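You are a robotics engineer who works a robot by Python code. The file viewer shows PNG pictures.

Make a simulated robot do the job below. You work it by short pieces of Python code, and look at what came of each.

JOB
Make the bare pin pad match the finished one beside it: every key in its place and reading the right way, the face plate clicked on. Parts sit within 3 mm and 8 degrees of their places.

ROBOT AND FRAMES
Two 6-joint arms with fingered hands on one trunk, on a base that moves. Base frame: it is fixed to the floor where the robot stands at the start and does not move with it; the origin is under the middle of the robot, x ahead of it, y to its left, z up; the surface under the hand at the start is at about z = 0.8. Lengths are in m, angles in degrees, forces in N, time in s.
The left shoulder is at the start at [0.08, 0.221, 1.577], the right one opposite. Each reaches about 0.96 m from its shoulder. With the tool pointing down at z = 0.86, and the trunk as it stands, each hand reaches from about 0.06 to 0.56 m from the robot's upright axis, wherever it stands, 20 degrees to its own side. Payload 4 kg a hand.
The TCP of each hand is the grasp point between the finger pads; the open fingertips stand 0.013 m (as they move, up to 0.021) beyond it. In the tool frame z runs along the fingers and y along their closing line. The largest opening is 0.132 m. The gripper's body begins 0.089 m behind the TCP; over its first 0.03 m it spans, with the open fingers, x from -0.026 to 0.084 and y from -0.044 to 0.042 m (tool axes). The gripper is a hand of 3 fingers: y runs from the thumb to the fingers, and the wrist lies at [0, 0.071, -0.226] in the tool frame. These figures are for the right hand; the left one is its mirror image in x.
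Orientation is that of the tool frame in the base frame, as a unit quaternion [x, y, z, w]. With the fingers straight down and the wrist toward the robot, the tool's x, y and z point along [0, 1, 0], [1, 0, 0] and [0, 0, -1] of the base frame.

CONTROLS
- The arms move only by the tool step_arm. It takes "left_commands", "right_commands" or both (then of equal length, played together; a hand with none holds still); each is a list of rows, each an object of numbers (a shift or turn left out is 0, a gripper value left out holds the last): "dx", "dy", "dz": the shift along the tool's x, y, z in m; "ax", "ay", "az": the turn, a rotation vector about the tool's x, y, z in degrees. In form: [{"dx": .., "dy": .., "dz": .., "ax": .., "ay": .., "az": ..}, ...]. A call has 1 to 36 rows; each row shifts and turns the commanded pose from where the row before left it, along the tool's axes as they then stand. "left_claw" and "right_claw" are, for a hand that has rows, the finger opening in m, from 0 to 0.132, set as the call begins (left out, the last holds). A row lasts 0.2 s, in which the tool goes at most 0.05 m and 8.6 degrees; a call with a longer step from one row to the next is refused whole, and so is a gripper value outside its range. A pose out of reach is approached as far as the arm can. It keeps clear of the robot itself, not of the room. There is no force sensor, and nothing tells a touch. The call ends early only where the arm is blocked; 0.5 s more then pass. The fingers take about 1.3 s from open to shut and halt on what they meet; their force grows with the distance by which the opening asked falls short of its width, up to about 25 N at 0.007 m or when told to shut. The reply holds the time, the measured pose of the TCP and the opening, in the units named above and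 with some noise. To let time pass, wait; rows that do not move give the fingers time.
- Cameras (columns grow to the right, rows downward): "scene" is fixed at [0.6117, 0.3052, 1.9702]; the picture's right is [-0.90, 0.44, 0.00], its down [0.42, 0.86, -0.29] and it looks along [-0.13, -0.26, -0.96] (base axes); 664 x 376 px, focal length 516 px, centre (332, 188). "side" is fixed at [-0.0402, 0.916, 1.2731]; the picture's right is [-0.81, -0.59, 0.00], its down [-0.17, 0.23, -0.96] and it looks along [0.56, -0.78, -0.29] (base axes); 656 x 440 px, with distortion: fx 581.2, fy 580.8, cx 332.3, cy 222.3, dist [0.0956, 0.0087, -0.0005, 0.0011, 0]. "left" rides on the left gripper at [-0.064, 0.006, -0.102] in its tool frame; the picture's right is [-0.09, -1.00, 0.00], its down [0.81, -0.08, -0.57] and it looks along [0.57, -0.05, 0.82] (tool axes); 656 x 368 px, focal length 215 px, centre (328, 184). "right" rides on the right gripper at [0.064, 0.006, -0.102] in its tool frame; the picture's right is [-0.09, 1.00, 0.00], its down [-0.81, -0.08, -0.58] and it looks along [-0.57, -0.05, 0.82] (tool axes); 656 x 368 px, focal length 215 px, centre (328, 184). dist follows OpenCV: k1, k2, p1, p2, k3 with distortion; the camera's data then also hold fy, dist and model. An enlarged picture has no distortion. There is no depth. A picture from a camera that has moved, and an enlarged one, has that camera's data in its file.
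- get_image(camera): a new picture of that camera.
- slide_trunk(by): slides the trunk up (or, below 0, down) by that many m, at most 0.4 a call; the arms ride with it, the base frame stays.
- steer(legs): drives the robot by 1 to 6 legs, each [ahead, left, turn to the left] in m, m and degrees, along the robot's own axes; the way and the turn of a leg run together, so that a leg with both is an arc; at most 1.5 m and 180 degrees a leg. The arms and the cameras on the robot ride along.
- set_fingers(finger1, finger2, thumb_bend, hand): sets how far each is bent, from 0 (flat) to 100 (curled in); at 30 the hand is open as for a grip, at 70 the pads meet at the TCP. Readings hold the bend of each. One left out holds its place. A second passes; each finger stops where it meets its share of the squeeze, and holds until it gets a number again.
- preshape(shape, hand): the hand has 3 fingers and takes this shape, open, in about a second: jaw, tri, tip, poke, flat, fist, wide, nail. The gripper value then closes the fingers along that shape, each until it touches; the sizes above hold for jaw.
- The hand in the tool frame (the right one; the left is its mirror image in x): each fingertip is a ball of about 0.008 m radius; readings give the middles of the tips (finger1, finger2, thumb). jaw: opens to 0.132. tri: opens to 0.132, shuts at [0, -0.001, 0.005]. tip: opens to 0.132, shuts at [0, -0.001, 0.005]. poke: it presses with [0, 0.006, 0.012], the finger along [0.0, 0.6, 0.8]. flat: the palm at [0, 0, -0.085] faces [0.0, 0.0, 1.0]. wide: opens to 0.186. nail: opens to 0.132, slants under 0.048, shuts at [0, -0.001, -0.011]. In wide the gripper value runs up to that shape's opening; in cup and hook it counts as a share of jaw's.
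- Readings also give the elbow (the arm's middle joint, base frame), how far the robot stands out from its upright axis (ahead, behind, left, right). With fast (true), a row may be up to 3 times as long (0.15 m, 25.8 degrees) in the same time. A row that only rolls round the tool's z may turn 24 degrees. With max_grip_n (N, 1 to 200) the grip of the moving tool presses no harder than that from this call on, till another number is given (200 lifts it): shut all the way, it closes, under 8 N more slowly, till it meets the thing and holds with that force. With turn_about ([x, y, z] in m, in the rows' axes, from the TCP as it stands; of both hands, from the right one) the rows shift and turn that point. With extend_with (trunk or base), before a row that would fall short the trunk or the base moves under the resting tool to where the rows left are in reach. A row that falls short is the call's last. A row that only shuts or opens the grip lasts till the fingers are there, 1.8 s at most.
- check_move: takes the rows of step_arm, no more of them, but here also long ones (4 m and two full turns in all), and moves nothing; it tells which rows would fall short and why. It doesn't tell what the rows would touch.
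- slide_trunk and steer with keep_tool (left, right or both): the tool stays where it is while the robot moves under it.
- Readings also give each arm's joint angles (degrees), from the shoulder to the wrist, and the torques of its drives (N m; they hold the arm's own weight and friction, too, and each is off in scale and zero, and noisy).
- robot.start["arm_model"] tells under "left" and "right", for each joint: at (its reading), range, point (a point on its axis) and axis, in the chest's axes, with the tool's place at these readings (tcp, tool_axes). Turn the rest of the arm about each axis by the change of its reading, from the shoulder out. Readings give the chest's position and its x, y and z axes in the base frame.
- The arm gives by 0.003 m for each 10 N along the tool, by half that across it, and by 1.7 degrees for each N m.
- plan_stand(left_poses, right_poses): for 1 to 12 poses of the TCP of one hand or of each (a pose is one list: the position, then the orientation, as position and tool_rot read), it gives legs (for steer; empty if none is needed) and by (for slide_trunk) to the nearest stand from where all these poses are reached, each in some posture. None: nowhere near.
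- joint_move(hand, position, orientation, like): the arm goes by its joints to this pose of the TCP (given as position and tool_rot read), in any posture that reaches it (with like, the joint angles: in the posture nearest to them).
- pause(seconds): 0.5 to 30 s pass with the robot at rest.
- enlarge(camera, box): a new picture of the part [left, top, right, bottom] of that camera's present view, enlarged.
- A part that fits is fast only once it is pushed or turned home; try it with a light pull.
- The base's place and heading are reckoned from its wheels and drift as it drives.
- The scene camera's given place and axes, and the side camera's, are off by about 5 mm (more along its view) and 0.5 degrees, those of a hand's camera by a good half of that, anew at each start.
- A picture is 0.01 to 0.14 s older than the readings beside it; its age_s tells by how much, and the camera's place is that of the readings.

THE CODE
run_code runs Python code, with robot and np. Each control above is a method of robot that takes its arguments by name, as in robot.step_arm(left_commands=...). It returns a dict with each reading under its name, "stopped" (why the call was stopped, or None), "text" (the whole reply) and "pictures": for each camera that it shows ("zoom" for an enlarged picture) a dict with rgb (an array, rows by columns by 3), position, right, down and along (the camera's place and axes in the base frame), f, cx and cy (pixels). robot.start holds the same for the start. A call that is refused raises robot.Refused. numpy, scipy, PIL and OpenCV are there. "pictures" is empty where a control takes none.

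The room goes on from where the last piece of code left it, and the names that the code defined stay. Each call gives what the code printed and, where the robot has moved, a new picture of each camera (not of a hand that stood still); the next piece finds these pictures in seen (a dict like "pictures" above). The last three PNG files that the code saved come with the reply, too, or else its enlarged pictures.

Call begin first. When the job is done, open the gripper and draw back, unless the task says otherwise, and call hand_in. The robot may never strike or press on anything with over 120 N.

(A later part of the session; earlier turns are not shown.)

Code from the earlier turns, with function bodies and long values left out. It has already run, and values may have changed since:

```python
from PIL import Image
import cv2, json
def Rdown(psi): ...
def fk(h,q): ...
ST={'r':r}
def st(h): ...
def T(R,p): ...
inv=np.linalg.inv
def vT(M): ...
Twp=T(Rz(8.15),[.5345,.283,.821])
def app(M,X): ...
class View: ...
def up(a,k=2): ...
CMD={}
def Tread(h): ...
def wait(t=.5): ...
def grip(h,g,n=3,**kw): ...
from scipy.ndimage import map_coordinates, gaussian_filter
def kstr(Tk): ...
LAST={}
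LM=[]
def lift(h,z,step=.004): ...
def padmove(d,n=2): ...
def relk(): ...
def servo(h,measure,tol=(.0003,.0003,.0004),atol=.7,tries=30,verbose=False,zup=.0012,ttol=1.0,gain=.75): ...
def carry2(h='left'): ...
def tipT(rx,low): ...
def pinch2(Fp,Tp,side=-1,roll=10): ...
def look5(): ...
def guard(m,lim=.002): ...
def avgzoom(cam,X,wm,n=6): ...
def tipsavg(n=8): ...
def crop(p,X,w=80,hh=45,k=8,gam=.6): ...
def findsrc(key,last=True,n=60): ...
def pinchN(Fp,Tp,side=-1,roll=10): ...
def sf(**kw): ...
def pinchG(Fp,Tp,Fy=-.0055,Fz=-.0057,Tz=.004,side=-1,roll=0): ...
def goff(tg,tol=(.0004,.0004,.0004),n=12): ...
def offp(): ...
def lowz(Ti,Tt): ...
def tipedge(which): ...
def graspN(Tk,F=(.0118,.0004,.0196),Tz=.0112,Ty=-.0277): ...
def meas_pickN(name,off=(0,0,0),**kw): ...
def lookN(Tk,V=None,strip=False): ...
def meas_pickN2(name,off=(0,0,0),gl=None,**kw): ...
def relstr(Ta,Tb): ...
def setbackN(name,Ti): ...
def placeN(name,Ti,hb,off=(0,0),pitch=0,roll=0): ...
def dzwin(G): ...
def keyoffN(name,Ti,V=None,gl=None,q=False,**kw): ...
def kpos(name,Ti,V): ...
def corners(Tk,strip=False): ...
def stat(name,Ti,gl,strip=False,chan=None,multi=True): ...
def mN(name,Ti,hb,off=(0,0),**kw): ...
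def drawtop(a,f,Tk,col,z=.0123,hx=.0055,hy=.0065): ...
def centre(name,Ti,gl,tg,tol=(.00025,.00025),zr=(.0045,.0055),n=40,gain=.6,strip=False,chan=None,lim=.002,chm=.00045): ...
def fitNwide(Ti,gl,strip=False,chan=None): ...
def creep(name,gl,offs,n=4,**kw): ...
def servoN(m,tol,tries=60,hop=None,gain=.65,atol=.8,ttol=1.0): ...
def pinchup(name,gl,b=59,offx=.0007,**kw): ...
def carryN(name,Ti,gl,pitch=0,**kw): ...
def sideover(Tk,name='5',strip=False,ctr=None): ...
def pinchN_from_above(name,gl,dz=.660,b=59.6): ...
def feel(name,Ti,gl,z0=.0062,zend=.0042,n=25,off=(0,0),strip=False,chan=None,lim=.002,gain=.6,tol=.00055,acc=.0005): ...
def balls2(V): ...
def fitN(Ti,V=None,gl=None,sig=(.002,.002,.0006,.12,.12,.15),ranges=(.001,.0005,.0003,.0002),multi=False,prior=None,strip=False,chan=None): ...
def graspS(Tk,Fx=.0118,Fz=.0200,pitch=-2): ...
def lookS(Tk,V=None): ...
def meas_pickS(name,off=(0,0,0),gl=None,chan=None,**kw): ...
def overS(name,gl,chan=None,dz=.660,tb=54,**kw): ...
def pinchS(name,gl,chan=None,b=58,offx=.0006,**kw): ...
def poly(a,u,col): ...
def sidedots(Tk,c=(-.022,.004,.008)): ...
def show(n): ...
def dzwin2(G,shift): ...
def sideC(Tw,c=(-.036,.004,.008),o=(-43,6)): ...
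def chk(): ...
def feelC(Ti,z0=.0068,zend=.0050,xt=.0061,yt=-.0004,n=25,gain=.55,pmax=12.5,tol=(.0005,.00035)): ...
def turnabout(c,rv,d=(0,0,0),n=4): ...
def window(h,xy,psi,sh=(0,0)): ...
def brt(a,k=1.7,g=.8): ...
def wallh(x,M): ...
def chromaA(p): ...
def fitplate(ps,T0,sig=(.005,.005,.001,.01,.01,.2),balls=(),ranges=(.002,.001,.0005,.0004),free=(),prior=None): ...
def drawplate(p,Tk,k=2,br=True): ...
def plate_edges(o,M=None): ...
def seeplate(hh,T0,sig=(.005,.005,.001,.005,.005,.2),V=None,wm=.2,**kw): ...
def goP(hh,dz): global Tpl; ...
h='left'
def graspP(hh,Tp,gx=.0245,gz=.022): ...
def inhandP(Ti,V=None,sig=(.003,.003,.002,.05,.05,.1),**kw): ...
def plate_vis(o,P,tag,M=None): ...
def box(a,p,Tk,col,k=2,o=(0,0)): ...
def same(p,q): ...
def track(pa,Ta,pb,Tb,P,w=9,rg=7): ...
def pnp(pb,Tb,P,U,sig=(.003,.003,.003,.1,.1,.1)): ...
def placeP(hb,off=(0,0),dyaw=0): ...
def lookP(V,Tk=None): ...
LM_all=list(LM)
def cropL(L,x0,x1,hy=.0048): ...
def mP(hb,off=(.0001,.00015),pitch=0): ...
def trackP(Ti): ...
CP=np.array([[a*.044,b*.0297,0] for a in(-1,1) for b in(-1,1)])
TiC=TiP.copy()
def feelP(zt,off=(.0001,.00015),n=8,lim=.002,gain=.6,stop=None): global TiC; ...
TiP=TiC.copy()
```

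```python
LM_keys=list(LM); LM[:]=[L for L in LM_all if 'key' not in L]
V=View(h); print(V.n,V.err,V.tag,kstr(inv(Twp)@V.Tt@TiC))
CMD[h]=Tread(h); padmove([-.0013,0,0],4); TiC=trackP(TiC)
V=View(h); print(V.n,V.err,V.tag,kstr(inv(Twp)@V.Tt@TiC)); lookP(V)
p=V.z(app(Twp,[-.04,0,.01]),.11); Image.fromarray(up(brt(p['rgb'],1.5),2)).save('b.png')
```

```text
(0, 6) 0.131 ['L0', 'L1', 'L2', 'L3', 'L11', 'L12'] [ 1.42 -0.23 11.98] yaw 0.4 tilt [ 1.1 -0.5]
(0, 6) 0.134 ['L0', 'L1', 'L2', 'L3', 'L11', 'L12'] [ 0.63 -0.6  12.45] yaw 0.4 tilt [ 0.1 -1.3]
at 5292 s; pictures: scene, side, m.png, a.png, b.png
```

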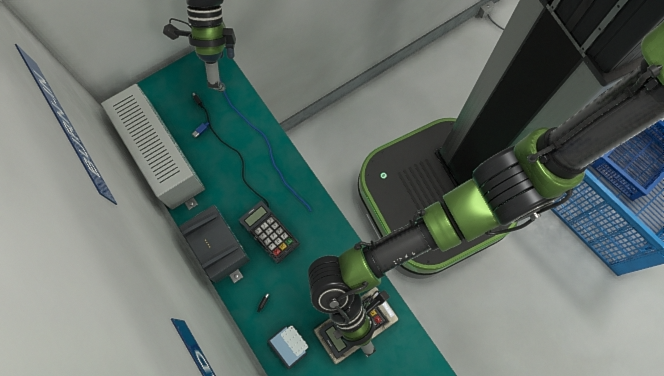

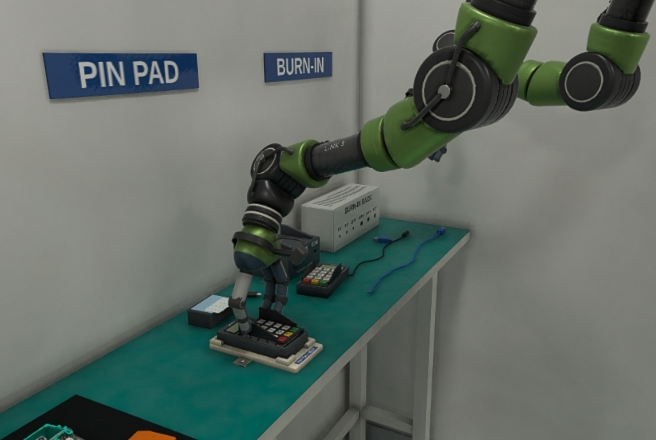

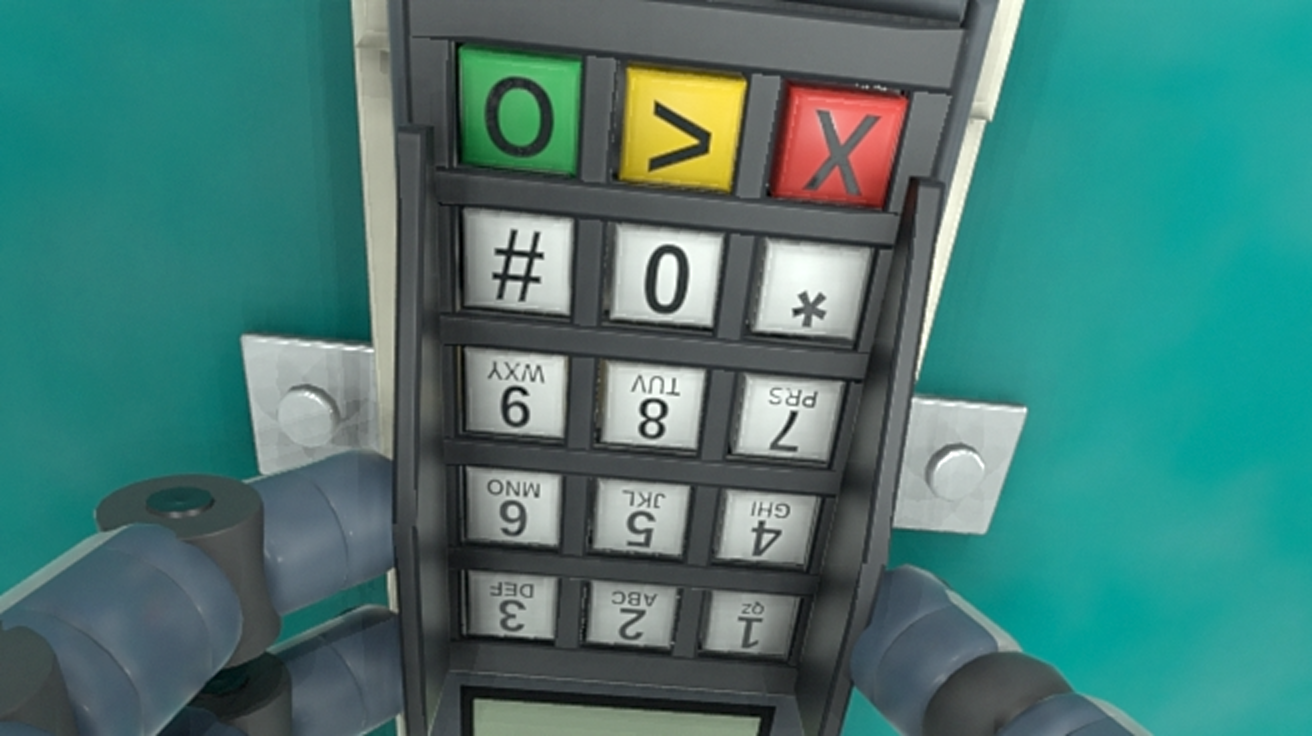

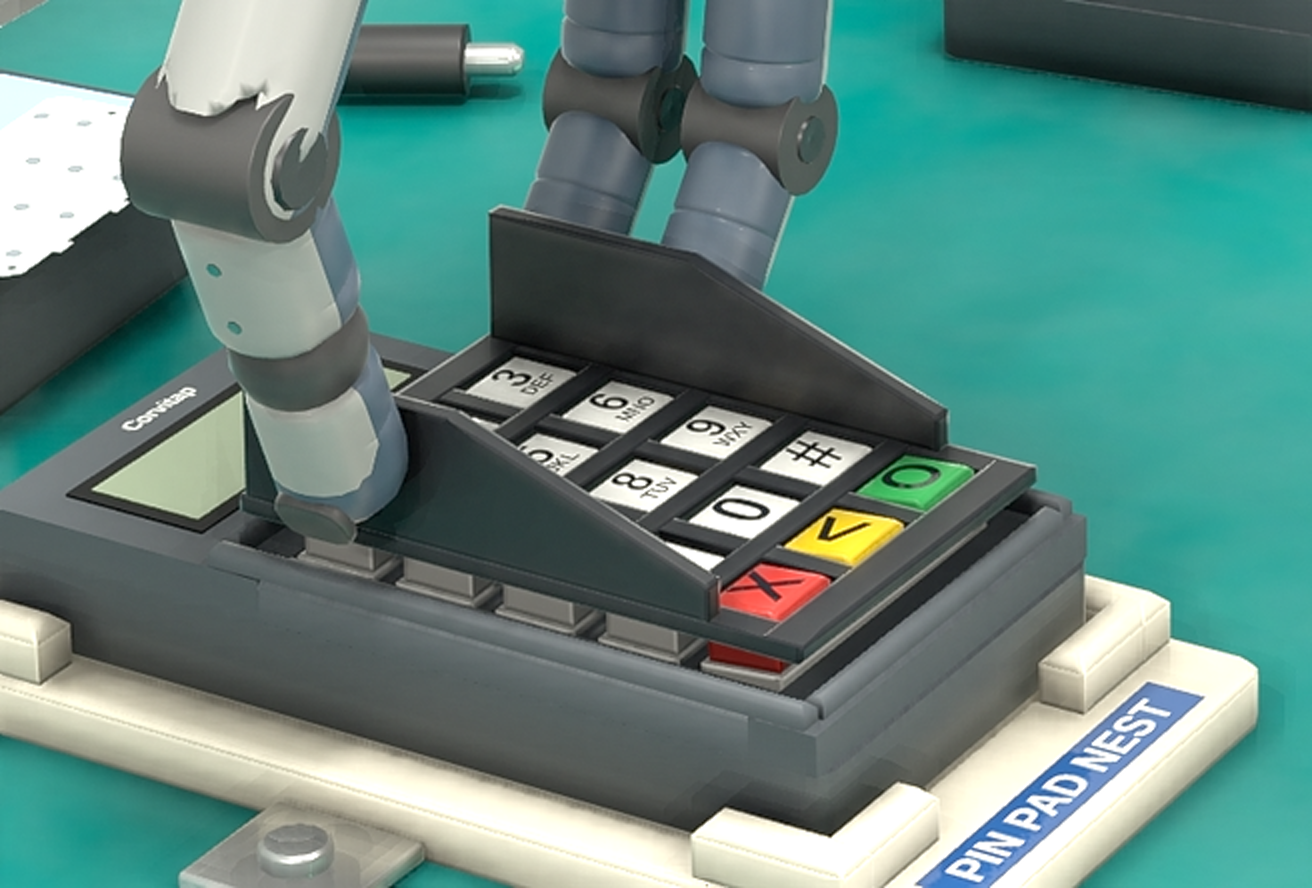

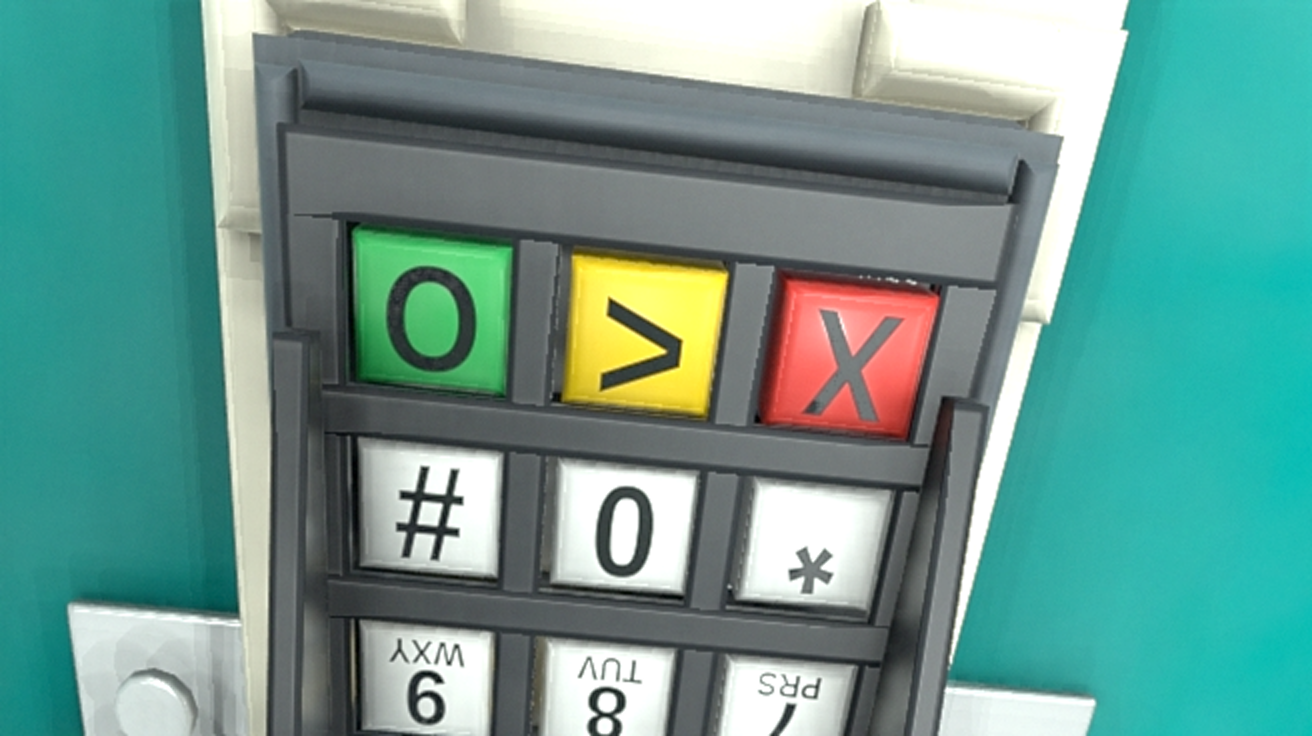

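```python
def stateP():
    global TiC
    TiC=trackP(TiC); V=View(h); Tk=inv(Twp)@V.Tt@TiC; LAST['P']=Tk; print(V.n,V.err,kstr(Tk),np.round(app(Tk,CP)[:,2]*1000,1),'in hand',relstr(TiC,TiP),LAST['te']); 
    pS=avgzoom('side',app(Twp,[0,0,.018]),.11,4); Image.fromarray(up(brt(pS['rgb'],1.5),2)).save('a.png'); LAST['pS']=pS
    p=V.z(app(Twp,[-.025,0,.01]),.15); Image.fromarray(up(brt(p['rgb'],1.4),2)).save('b.png'); LAST['V']=V
CMD[h]=Tread(h); padmove([-.0003,.0007,-.0003],4); stateP()
```

```text
(0, 6) 0.151 [ 0.73 -0.08 11.61] yaw 0.6 tilt [-0.  -1.2] [10.9 12.2 11.  12.3] in hand top [ 0.05 -0.48  0.69] bot [-0.12 -0.47  0.7 ] rot [0.1 0.8 0.3] (33, 0.212)
at 5293 s; pictures: scene, side, a.png, b.png
```

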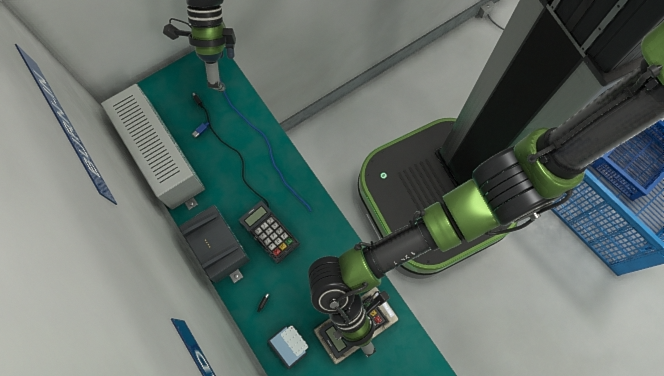

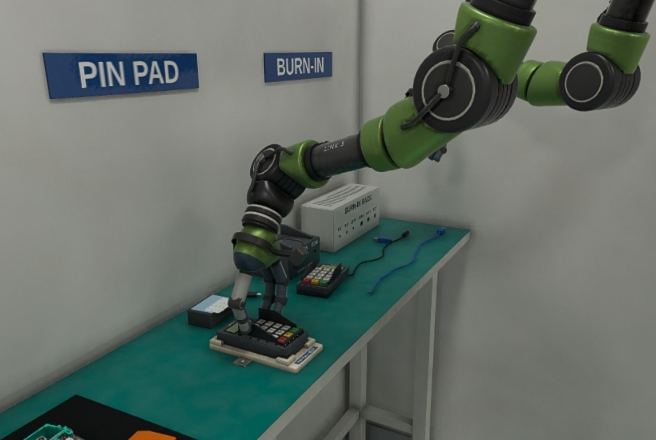

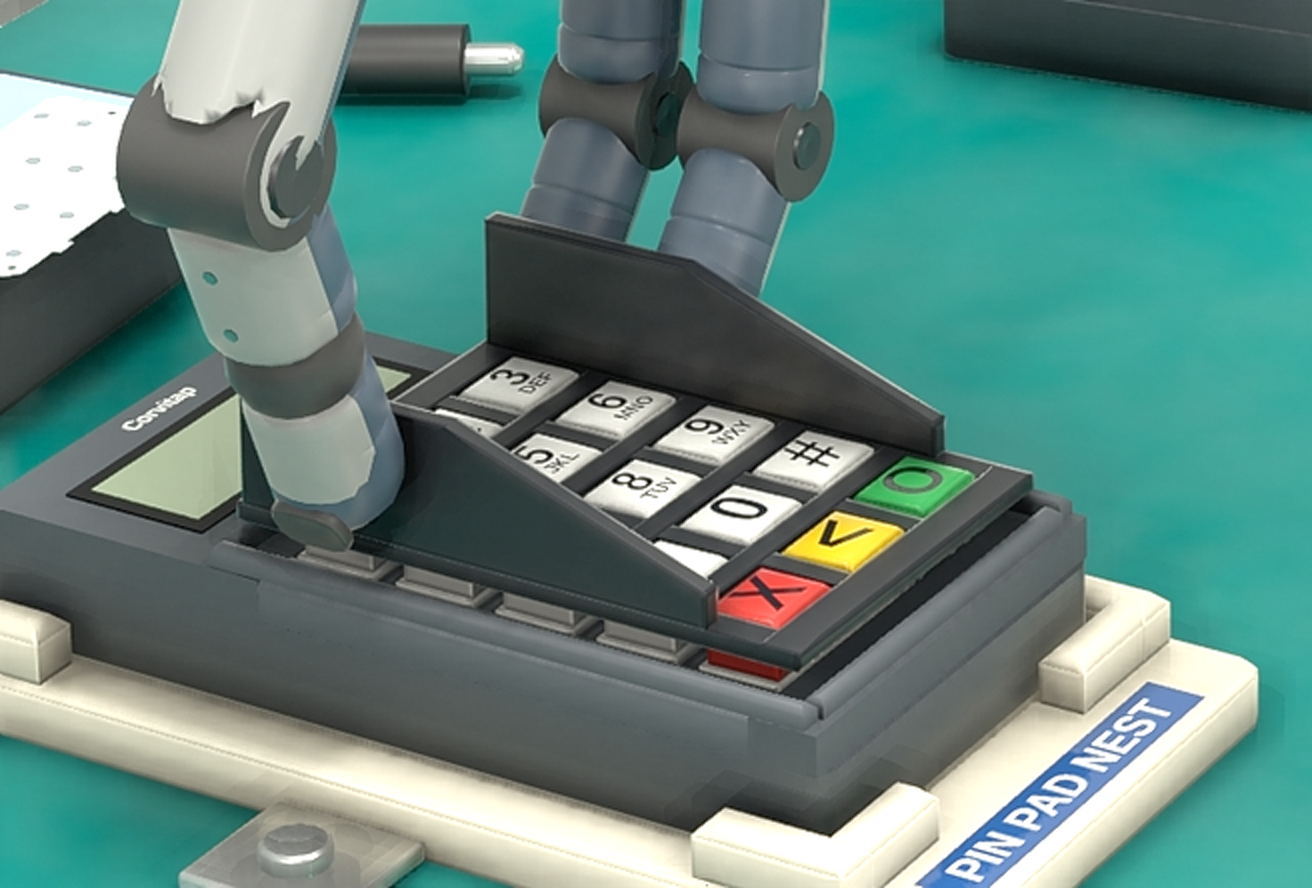

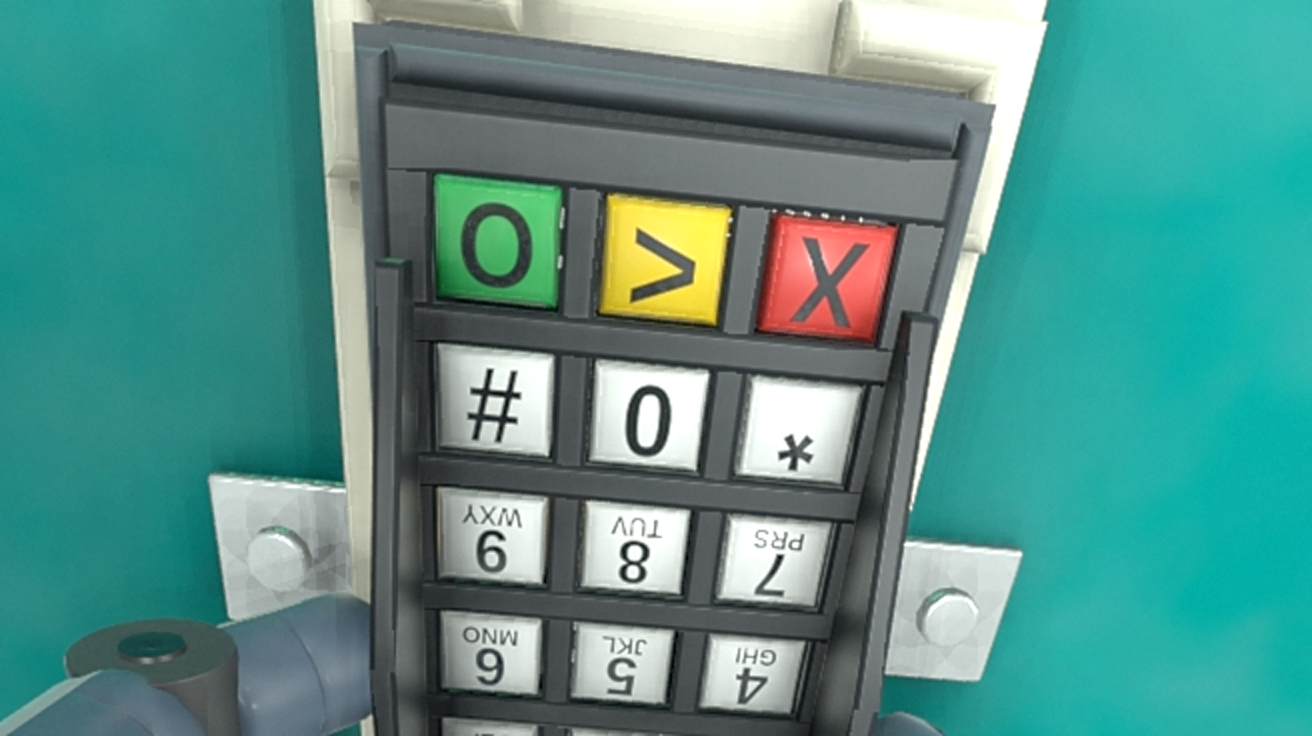

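```python
turnabout(np.array([0,0,.012]),[-.9,0,-.5],d=(-.0006,0,-.0012),n=5); stateP()
```

```text
(0, 6) 0.132 [-0.4  -0.26 10.31] yaw -0.0 tilt [ 0.2 -0.2] [10.3 10.5 10.1 10.3] in hand top [ 0.04 -0.5   0.79] bot [-0.12 -0.46  0.79] rot [0.2 0.7 0.3] (27, 0.269)
at 5295 s; pictures: scene, side, a.png, b.png
```

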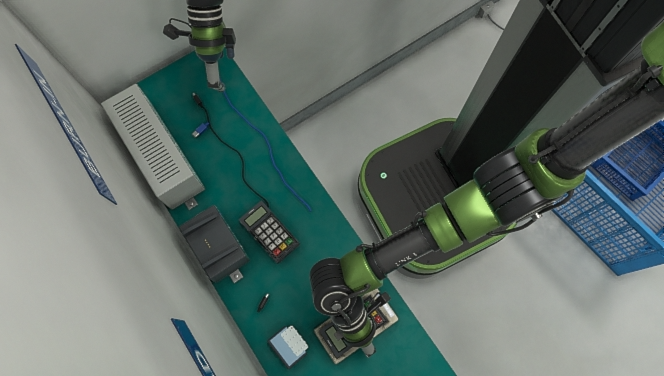

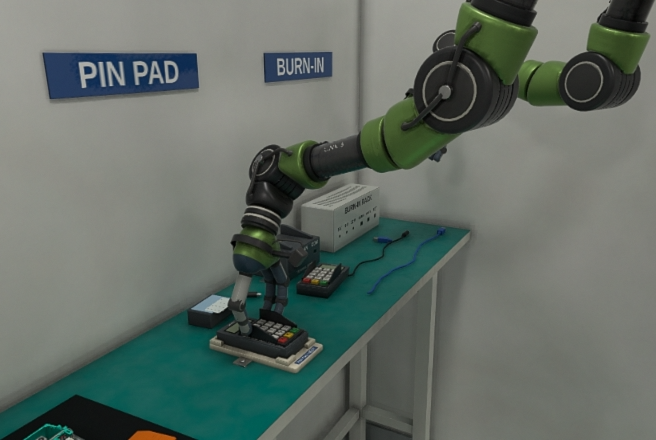

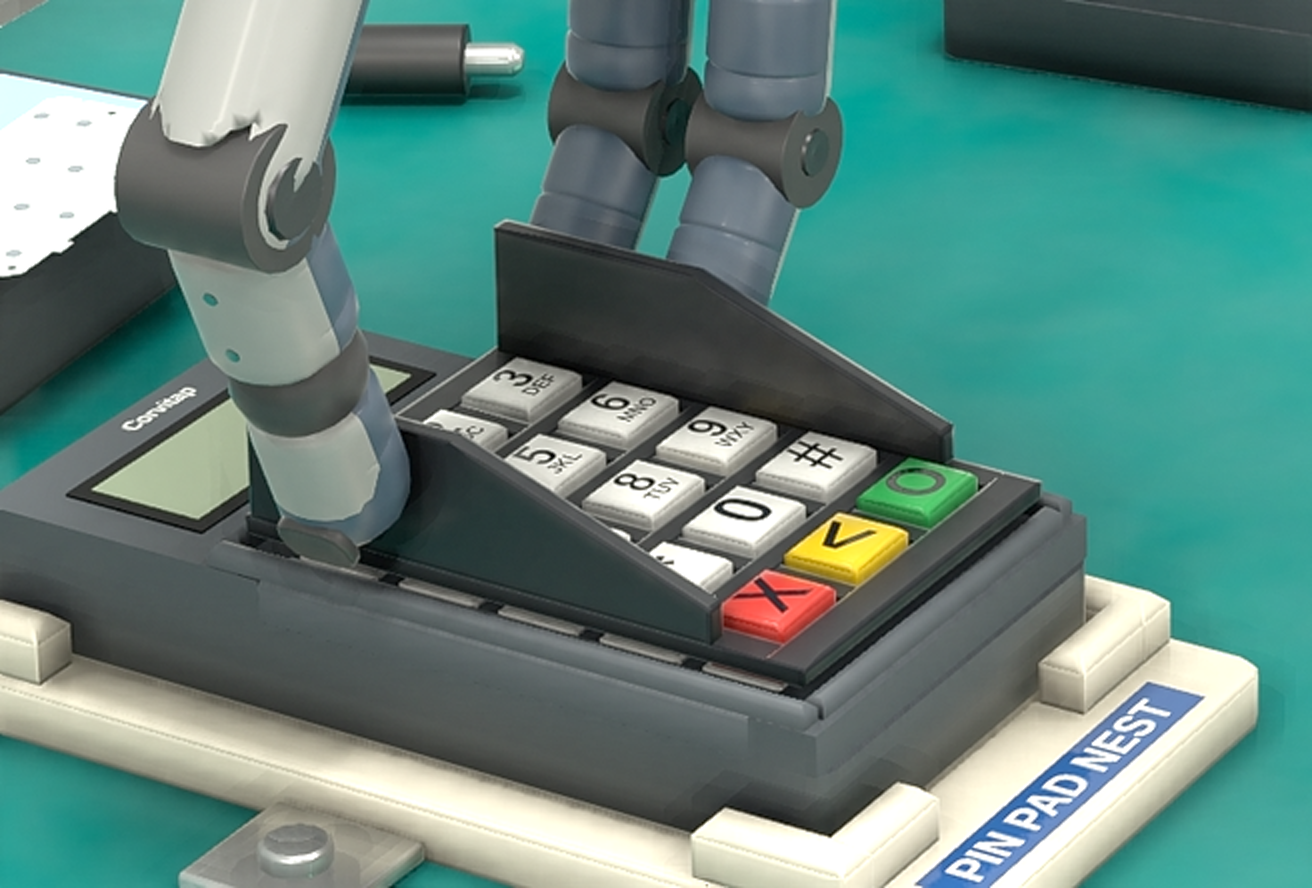

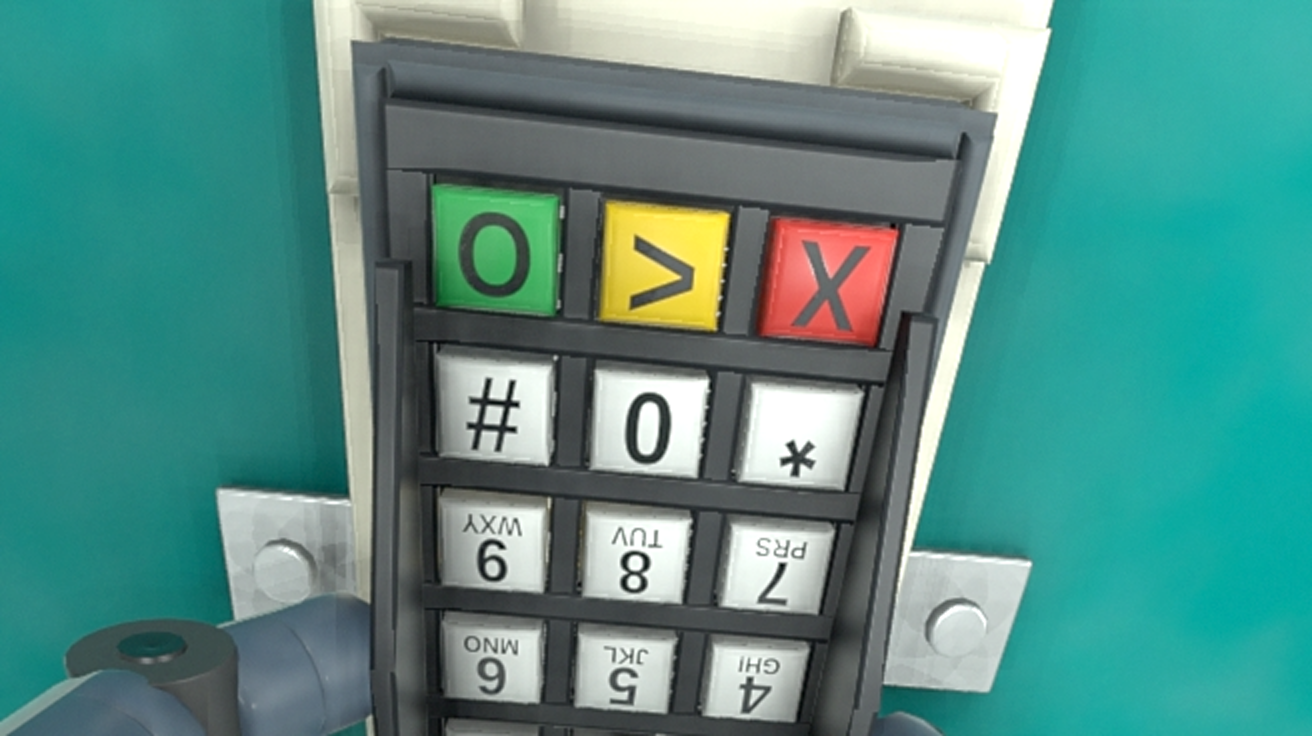

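```python
grip(h,.059,5); wait(); grip(h,.07,4); wait(); st(h); V=View(h); TiC=inv(V.Tt)@Twp@T(np.eye(3),[0,0,.0075]); stateP()
```

```text
left [0.558  0.285  0.8523] yaw -81.98 z [-0.0041  0.0017 -1.    ] gap 0.0698 q [-0.7, 14.3, 0.0, 57.1, -40.0, -81.4, -71.5] chest [0.0489, -0.0011, 1.5779] t 5298.5
(0, 6) 0.143 [ 0.06 -0.17  7.15] yaw -0.3 tilt [0.4 0.4] [7.7 7.3 7.  6.6] in hand top [ 0.52 -0.27 -2.45] bot [ 0.3  -0.34 -2.45] rot [-0.4  1.   0. ] (25, 0.384)
at 5299 s; pictures: scene, left, side, a.png, b.png
```

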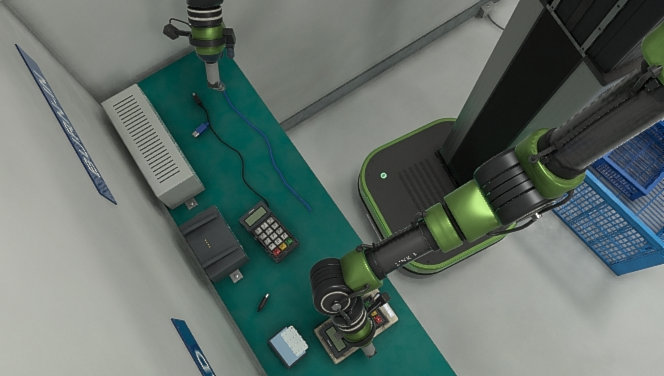

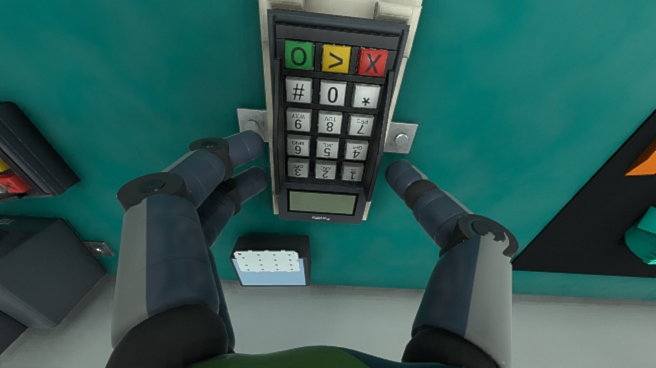

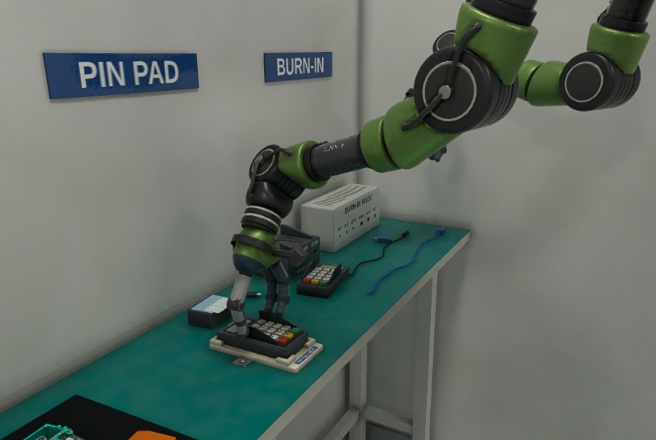

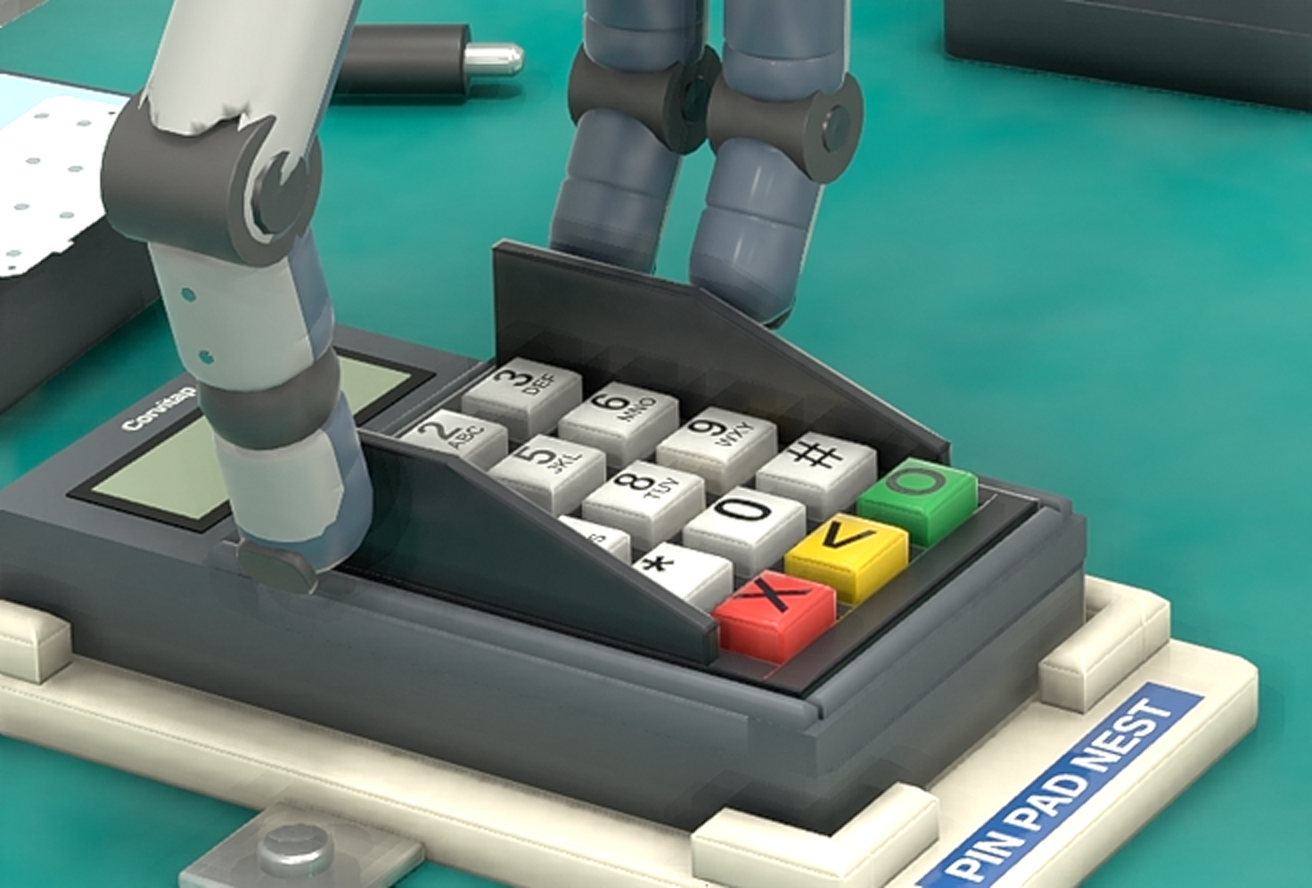

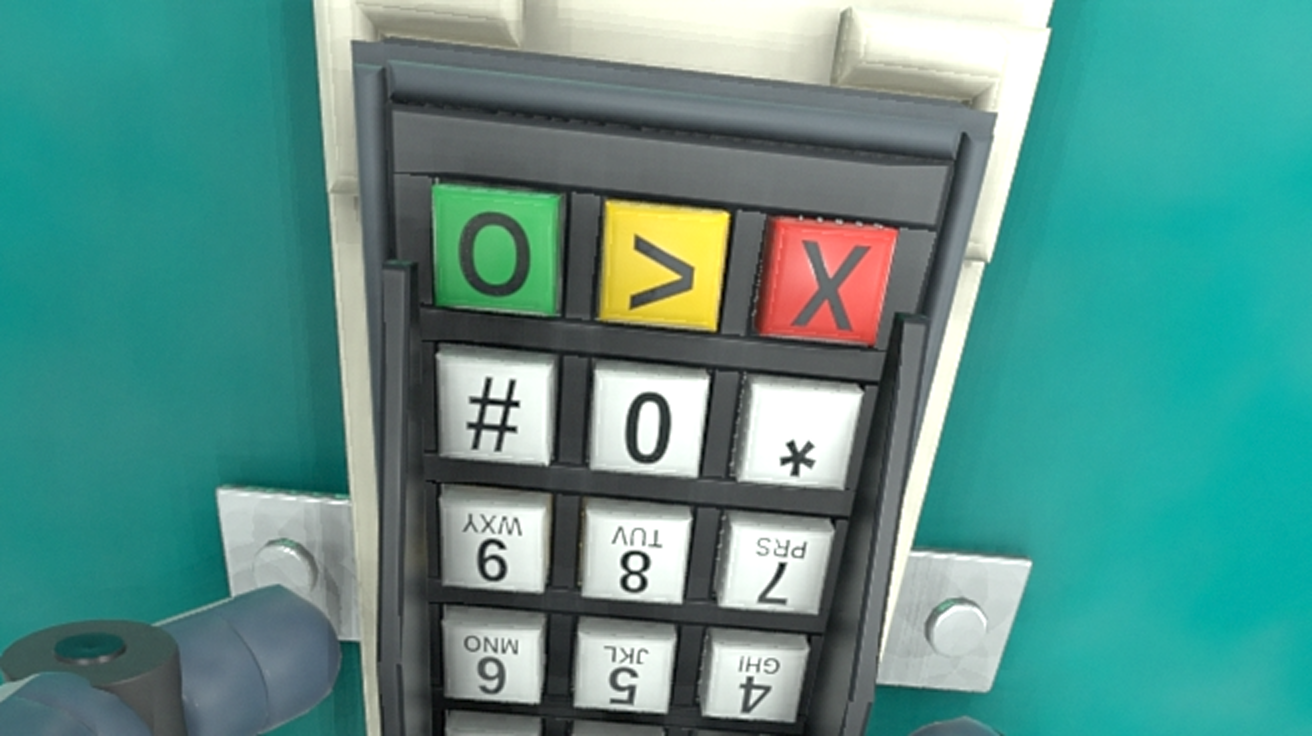

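```python
SREF=LAST['pS']; SF={'tall':(497,246),'knee':(697,289),'lowN':(802,692),'wallN':(714,626),'wallF':(946,447),'lowF':(1034,503),'padN':(817,736),'padF':(1084,517),'X':(780,598),'O':(917,483),'3':(515,378)}
def sideT(save=True):
    pS=avgzoom('side',app(Twp,[0,0,.018]),.11,5); A=np.sqrt(SREF['rgb'].mean(2)+3).astype(np.float32); B=np.sqrt(pS['rgb'].mean(2)+3).astype(np.float32); hp=lambda a:(gaussian_filter(a,.5)-gaussian_filter(a,3)).astype(np.float32); A,B=hp(A),hp(B); out={}
    for n,(u,v) in SF.items():
        u,v=u/2,v/2; w=4 if n.startswith(('wall','low')) else 7; rg=10; k=8
        g=np.arange(-w*k,w*k+1)/k; t=cv2.remap(A,*[m.astype(np.float32) for m in np.meshgrid(u+g,v+g)],cv2.INTER_CUBIC); g=np.arange(-(w+rg)*k,(w+rg)*k+1)/k; im=cv2.remap(B,*[m.astype(np.float32) for m in np.meshgrid(u+g,v+g)],cv2.INTER_CUBIC)
        R=cv2.matchTemplate(im,t,cv2.TM_CCOEFF_NORMED); j,i=np.unravel_index(R.argmax(),R.shape); out[n]='%+.2f,%+.2f%s'%((i/k-rg)/3.6,-(j/k-rg)/3.25,'' if R.max()>.8 else '?')
    print(' '.join('%s(%s)'%kv for kv in out.items())); LAST['pS']=pS
    if save: Image.fromarray(up(brt(pS['rgb'],1.5),2)).save('a.png')
CMD[h]=Tread(h); lift(h,.874,step=.004); wait(); grip(h,.043,6,max_grip_n=200); wait(); print(ST['r']['left_fingertips'])
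def mW(z,gx=.021):
    def m():
        V=View(h); LAST['V']=V; tp=np.array(ST['r']['left_fingertips']); R_=Twp[:3,:3]@Rdown(-90); yc=(tp[:2,1].mean()+tp[2,1])/2
        return V.Tt,T(R_,app(Twp,[gx,0,z])-R_@[0,yc,0])
    return m
print(servo(h,mW(.050),tol=(.0005,.0005,.0008),atol=.5,ttol=.6,tries=10),LAST['V'].n,LAST['V'].err); st(h); sideT()
```

```text
[[-0.0118, 0.0296, 0.0043], [0.0124, 0.029, 0.005], [-0.0004, -0.0298, 0.0035]]
True (0, 7) 0.144
left [0.5564 0.2849 0.8715] yaw -81.98 z [-0.0041  0.0017 -1.    ] gap 0.0434 q [-0.7, 12.3, 0.0, 63.4, -39.7, -84.7, -74.4] chest [0.0489, -0.0011, 1.5779] t 5304.5
tall(+0.00,-0.00) knee(+0.14,-0.04?) lowN(+0.00,-0.00) wallN(+0.00,-0.00) wallF(+0.00,-0.00) lowF(+0.00,-0.00) padN(+0.00,-0.00) padF(+0.00,-0.00) X(+0.00,-0.00) O(+0.00,-0.00) 3(+0.00,-0.00)
at 5304 s; pictures: scene, left, side, a.png
```

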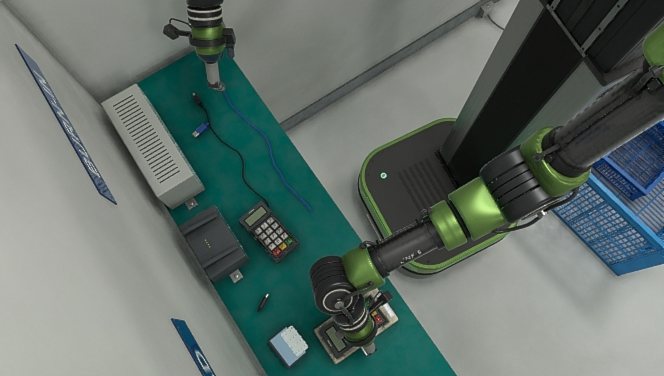

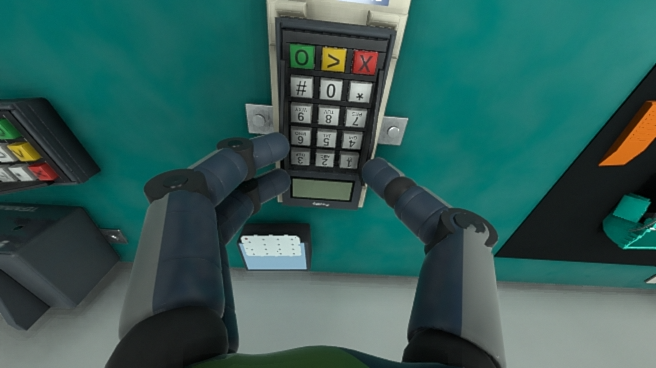

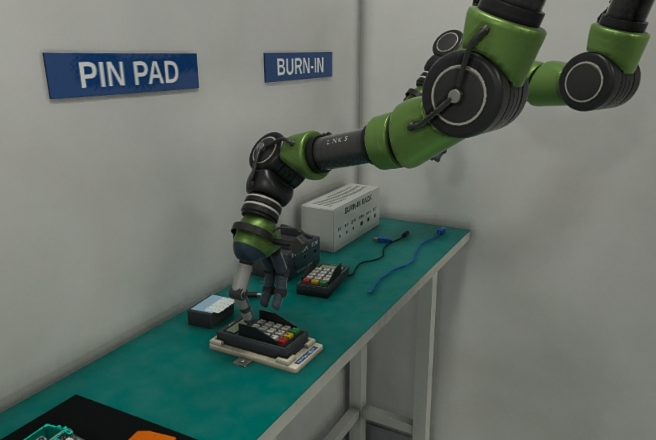

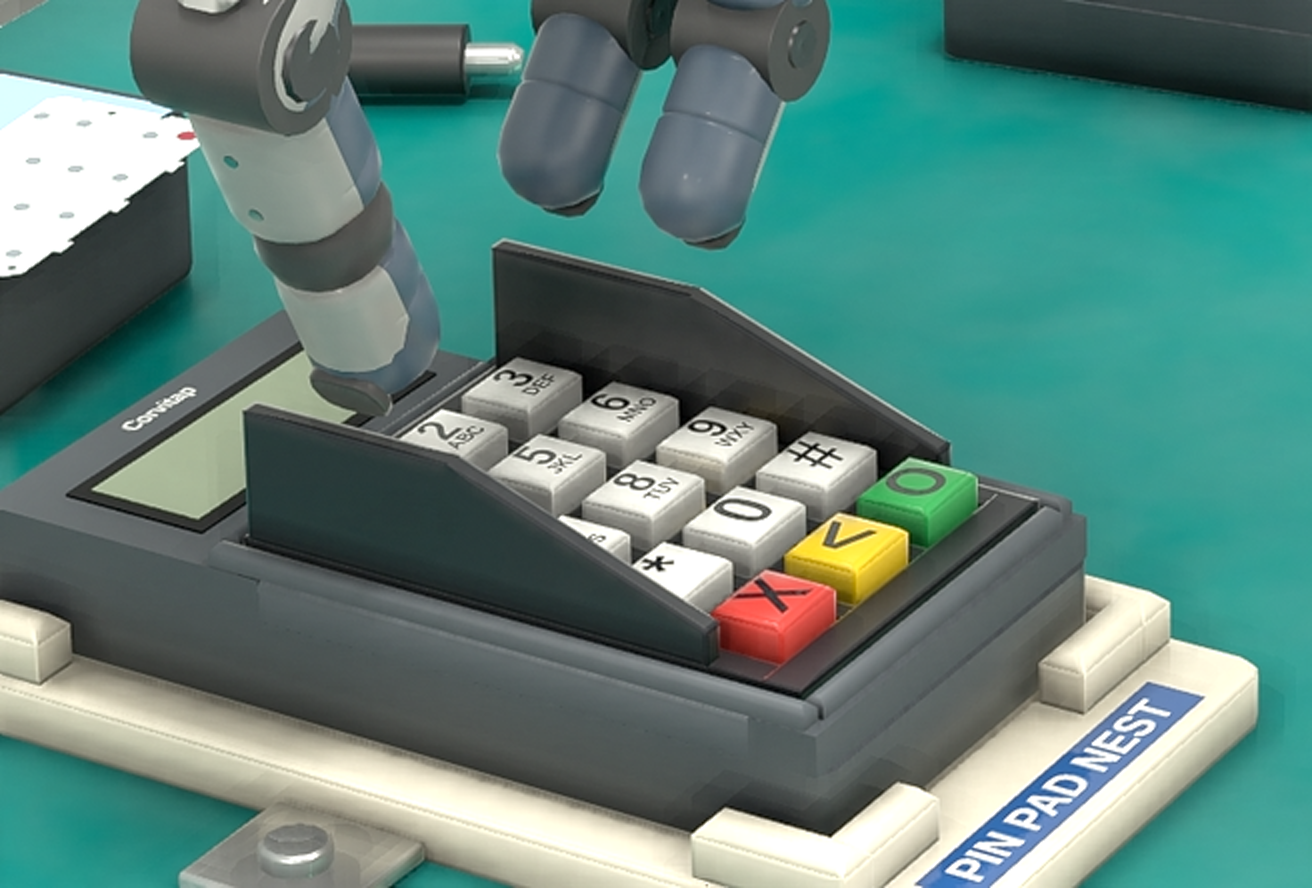

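```python
def tq(): return np.array(ST['r']['left_joint torques'])
def Fz(t0):
    q=np.array(ST['r']['left_joint angles'],float); J=[]
    for i in range(7):
        d=np.zeros(7); d[i]=.5; J.append((fk(h,q+d)[0]-fk(h,q-d)[0])/np.radians(1))
    J=np.array(J)[[0,1,3,4,5]]; return np.round(np.linalg.lstsq(J,(tq()-t0)[[0,1,3,4,5]],rcond=None)[0],1)
CMD[h]=Tread(h); padmove([0,0,-.005],3); t0=tq(); Z0=Tread(h)[2,3]; print(t0)
def pstep(dz,n=2):
    r=padmove([0,0,dz],n); print('cmd %.1f meas %.1f'%((CMD[h][2,3]-Z0)*1000,(Tread(h)[2,3]-Z0)*1000),'F',Fz(t0),np.round(np.array(ST['r']['left_fingertips'])[:,1:]*1000,1).tolist(),r['stopped']); sideT(); return r
for i in range(3):
    if pstep(-.002)['stopped']: break
```

```text
[ 0.   12.68 -0.2   5.79 -0.48 -0.13  0.08]
cmd -0.7 meas -1.6 F [-0.2  0.1 -2.3] [[29.6, 4.3], [29.0, 5.0], [-29.8, 3.5]] None
tall(+0.00,+0.04) knee(+0.49,-2.92?) lowN(-0.07,+0.04) wallN(-0.07,+0.08) wallF(-0.03,+0.04) lowF(-0.03,-0.04) padN(-0.03,-0.00) padF(+0.00,-0.04) X(+0.00,-0.00) O(+0.00,-0.04) 3(+0.00,-0.04)
cmd -2.7 meas -1.6 F [ 0.6 -0.4 -3.7] [[29.9, 5.3], [29.0, 5.0], [-29.8, 3.5]] None
tall(-0.10,-0.00) knee(+0.38,-2.92?) lowN(-0.07,+0.04) wallN(-0.14,+0.08) wallF(-0.10,-0.04) lowF(-0.07,-0.04) padN(-0.03,-0.00) padF(+0.00,-0.00) X(+0.00,-0.00) O(+0.00,-0.00) 3(+0.00,-0.00)
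cmd -4.7 meas -1.5 F [ 2.3  0.2 -9. ] [[29.1, 5.0], [29.0, 5.0], [-29.8, 3.5]] None
tall(-0.10,-0.00) knee(+0.42,-2.96?) lowN(-0.07,+0.04) wallN(-0.17,+0.04) wallF(-0.10,-0.00) lowF(-0.03,-0.04) padN(-0.03,+0.04) padF(+0.00,-0.00) X(+0.00,-0.00) O(+0.03,-0.04) 3(+0.03,-0.00)
at 5310 s; pictures: scene, left, side, a.png
```

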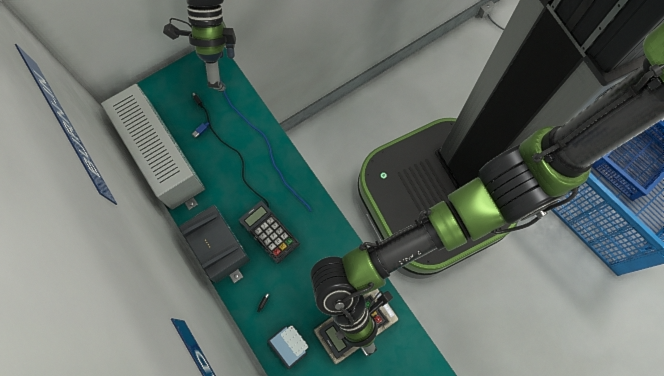

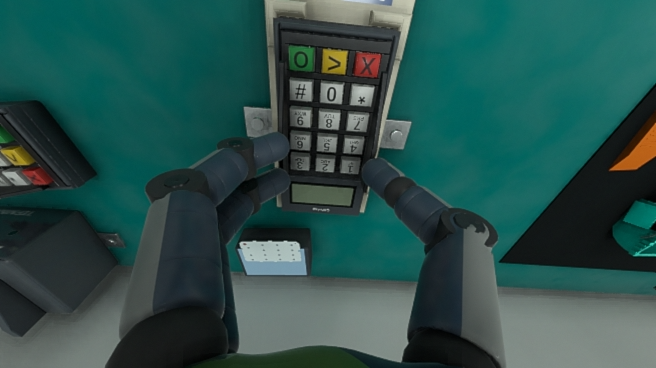

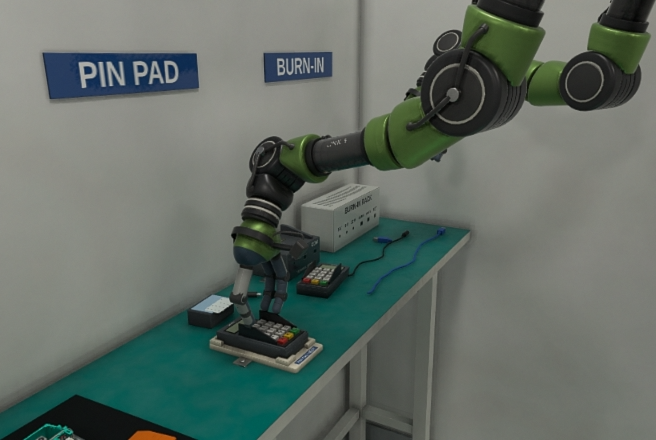

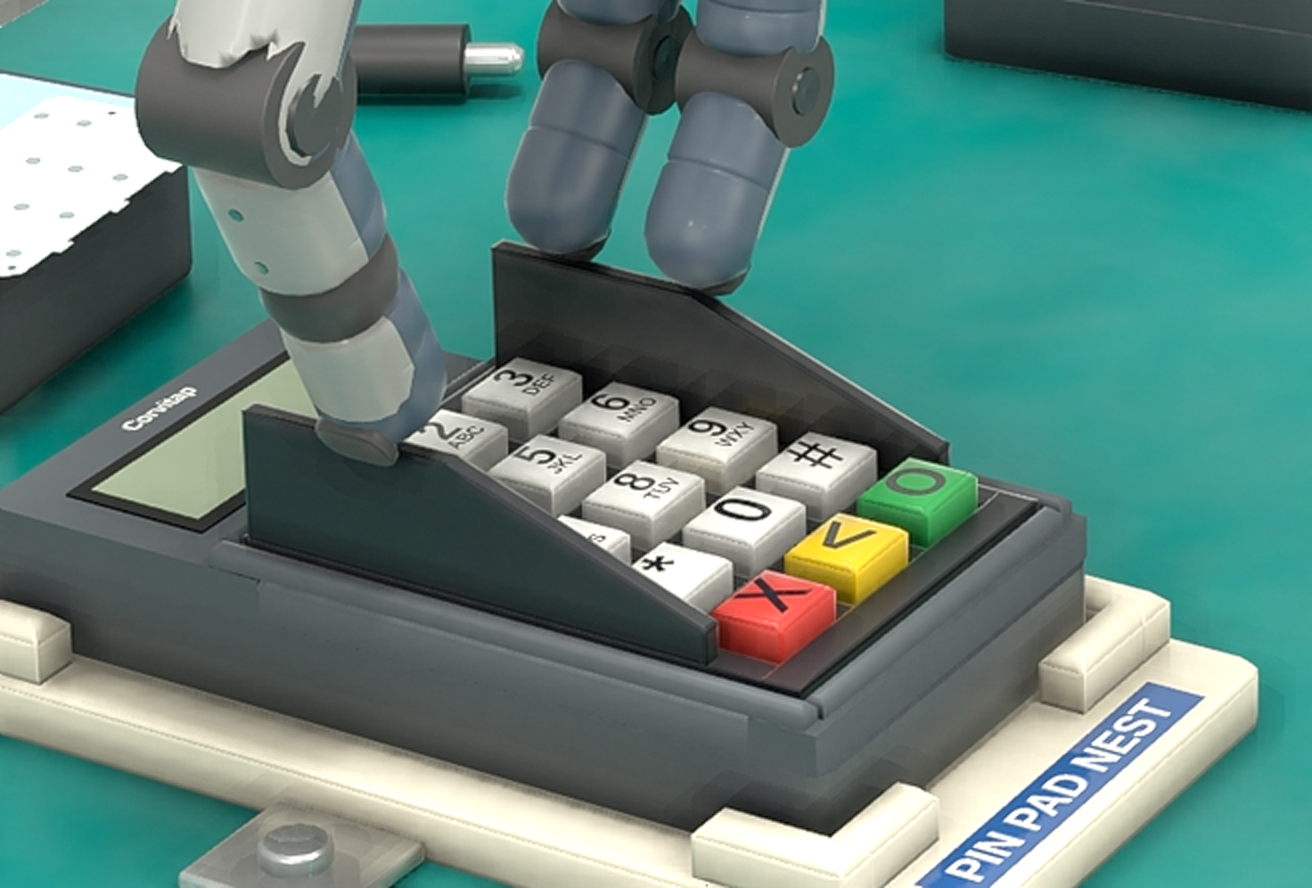

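```python
for i in range(4):
    r=pstep(-.002)
    if r['stopped'] or Fz(t0)[2]<-30: break
```

```text
cmd -6.7 meas -1.9 F [  3.3   0.7 -14.2] [[29.1, 5.0], [29.0, 5.0], [-29.8, 3.5]] None
tall(-0.10,-0.04) knee(+0.38,-2.96?) lowN(-0.10,+0.04) wallN(-0.14,+0.08) wallF(-0.10,-0.04) lowF(-0.03,-0.04) padN(-0.03,+0.04) padF(+0.00,-0.04) X(+0.00,-0.00) O(+0.00,-0.04) 3(+0.03,-0.00)
cmd -8.7 meas -2.2 F [  6.3  -0.4 -22.4] [[29.6, 5.4], [29.3, 5.3], [-29.8, 3.5]] None
tall(-0.07,-0.04) knee(+0.56,-3.08?) lowN(-0.10,+0.08) wallN(-0.14,+0.12) wallF(-0.10,-0.04) lowF(-0.10,-0.08) padN(-0.03,+0.08) padF(+0.00,-0.00) X(+0.00,+0.04) O(+0.00,-0.04) 3(+0.03,-0.04)
cmd -10.7 meas -0.9 F [  6.8  -1.4 -24.4] [[29.6, 5.4], [29.3, 5.3], [-29.8, 3.5]] None
tall(-0.07,-0.08) knee(+0.35,-2.96?) lowN(-0.10,+0.12) wallN(-0.14,+0.15) wallF(-0.10,-0.04) lowF(-0.10,-0.08) padN(-0.03,+0.08) padF(+0.00,-0.04) X(+0.00,+0.04) O(+0.03,-0.04) 3(+0.03,-0.04)
cmd -12.7 meas -1.6 F [  6.9  -1.2 -29.8] [[30.8, 4.8], [29.7, 5.5], [-30.9, 4.0]] None
tall(-0.07,-0.08) knee(+0.49,-3.04?) lowN(-0.07,+0.08) wallN(-0.14,+0.12) wallF(-0.10,-0.08) lowF(-0.07,-0.12) padN(+0.00,+0.08) padF(+0.00,-0.08) X(+0.00,+0.04) O(+0.00,-0.08) 3(+0.03,-0.04)
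at 5316 s; pictures: scene, side, a.png
```

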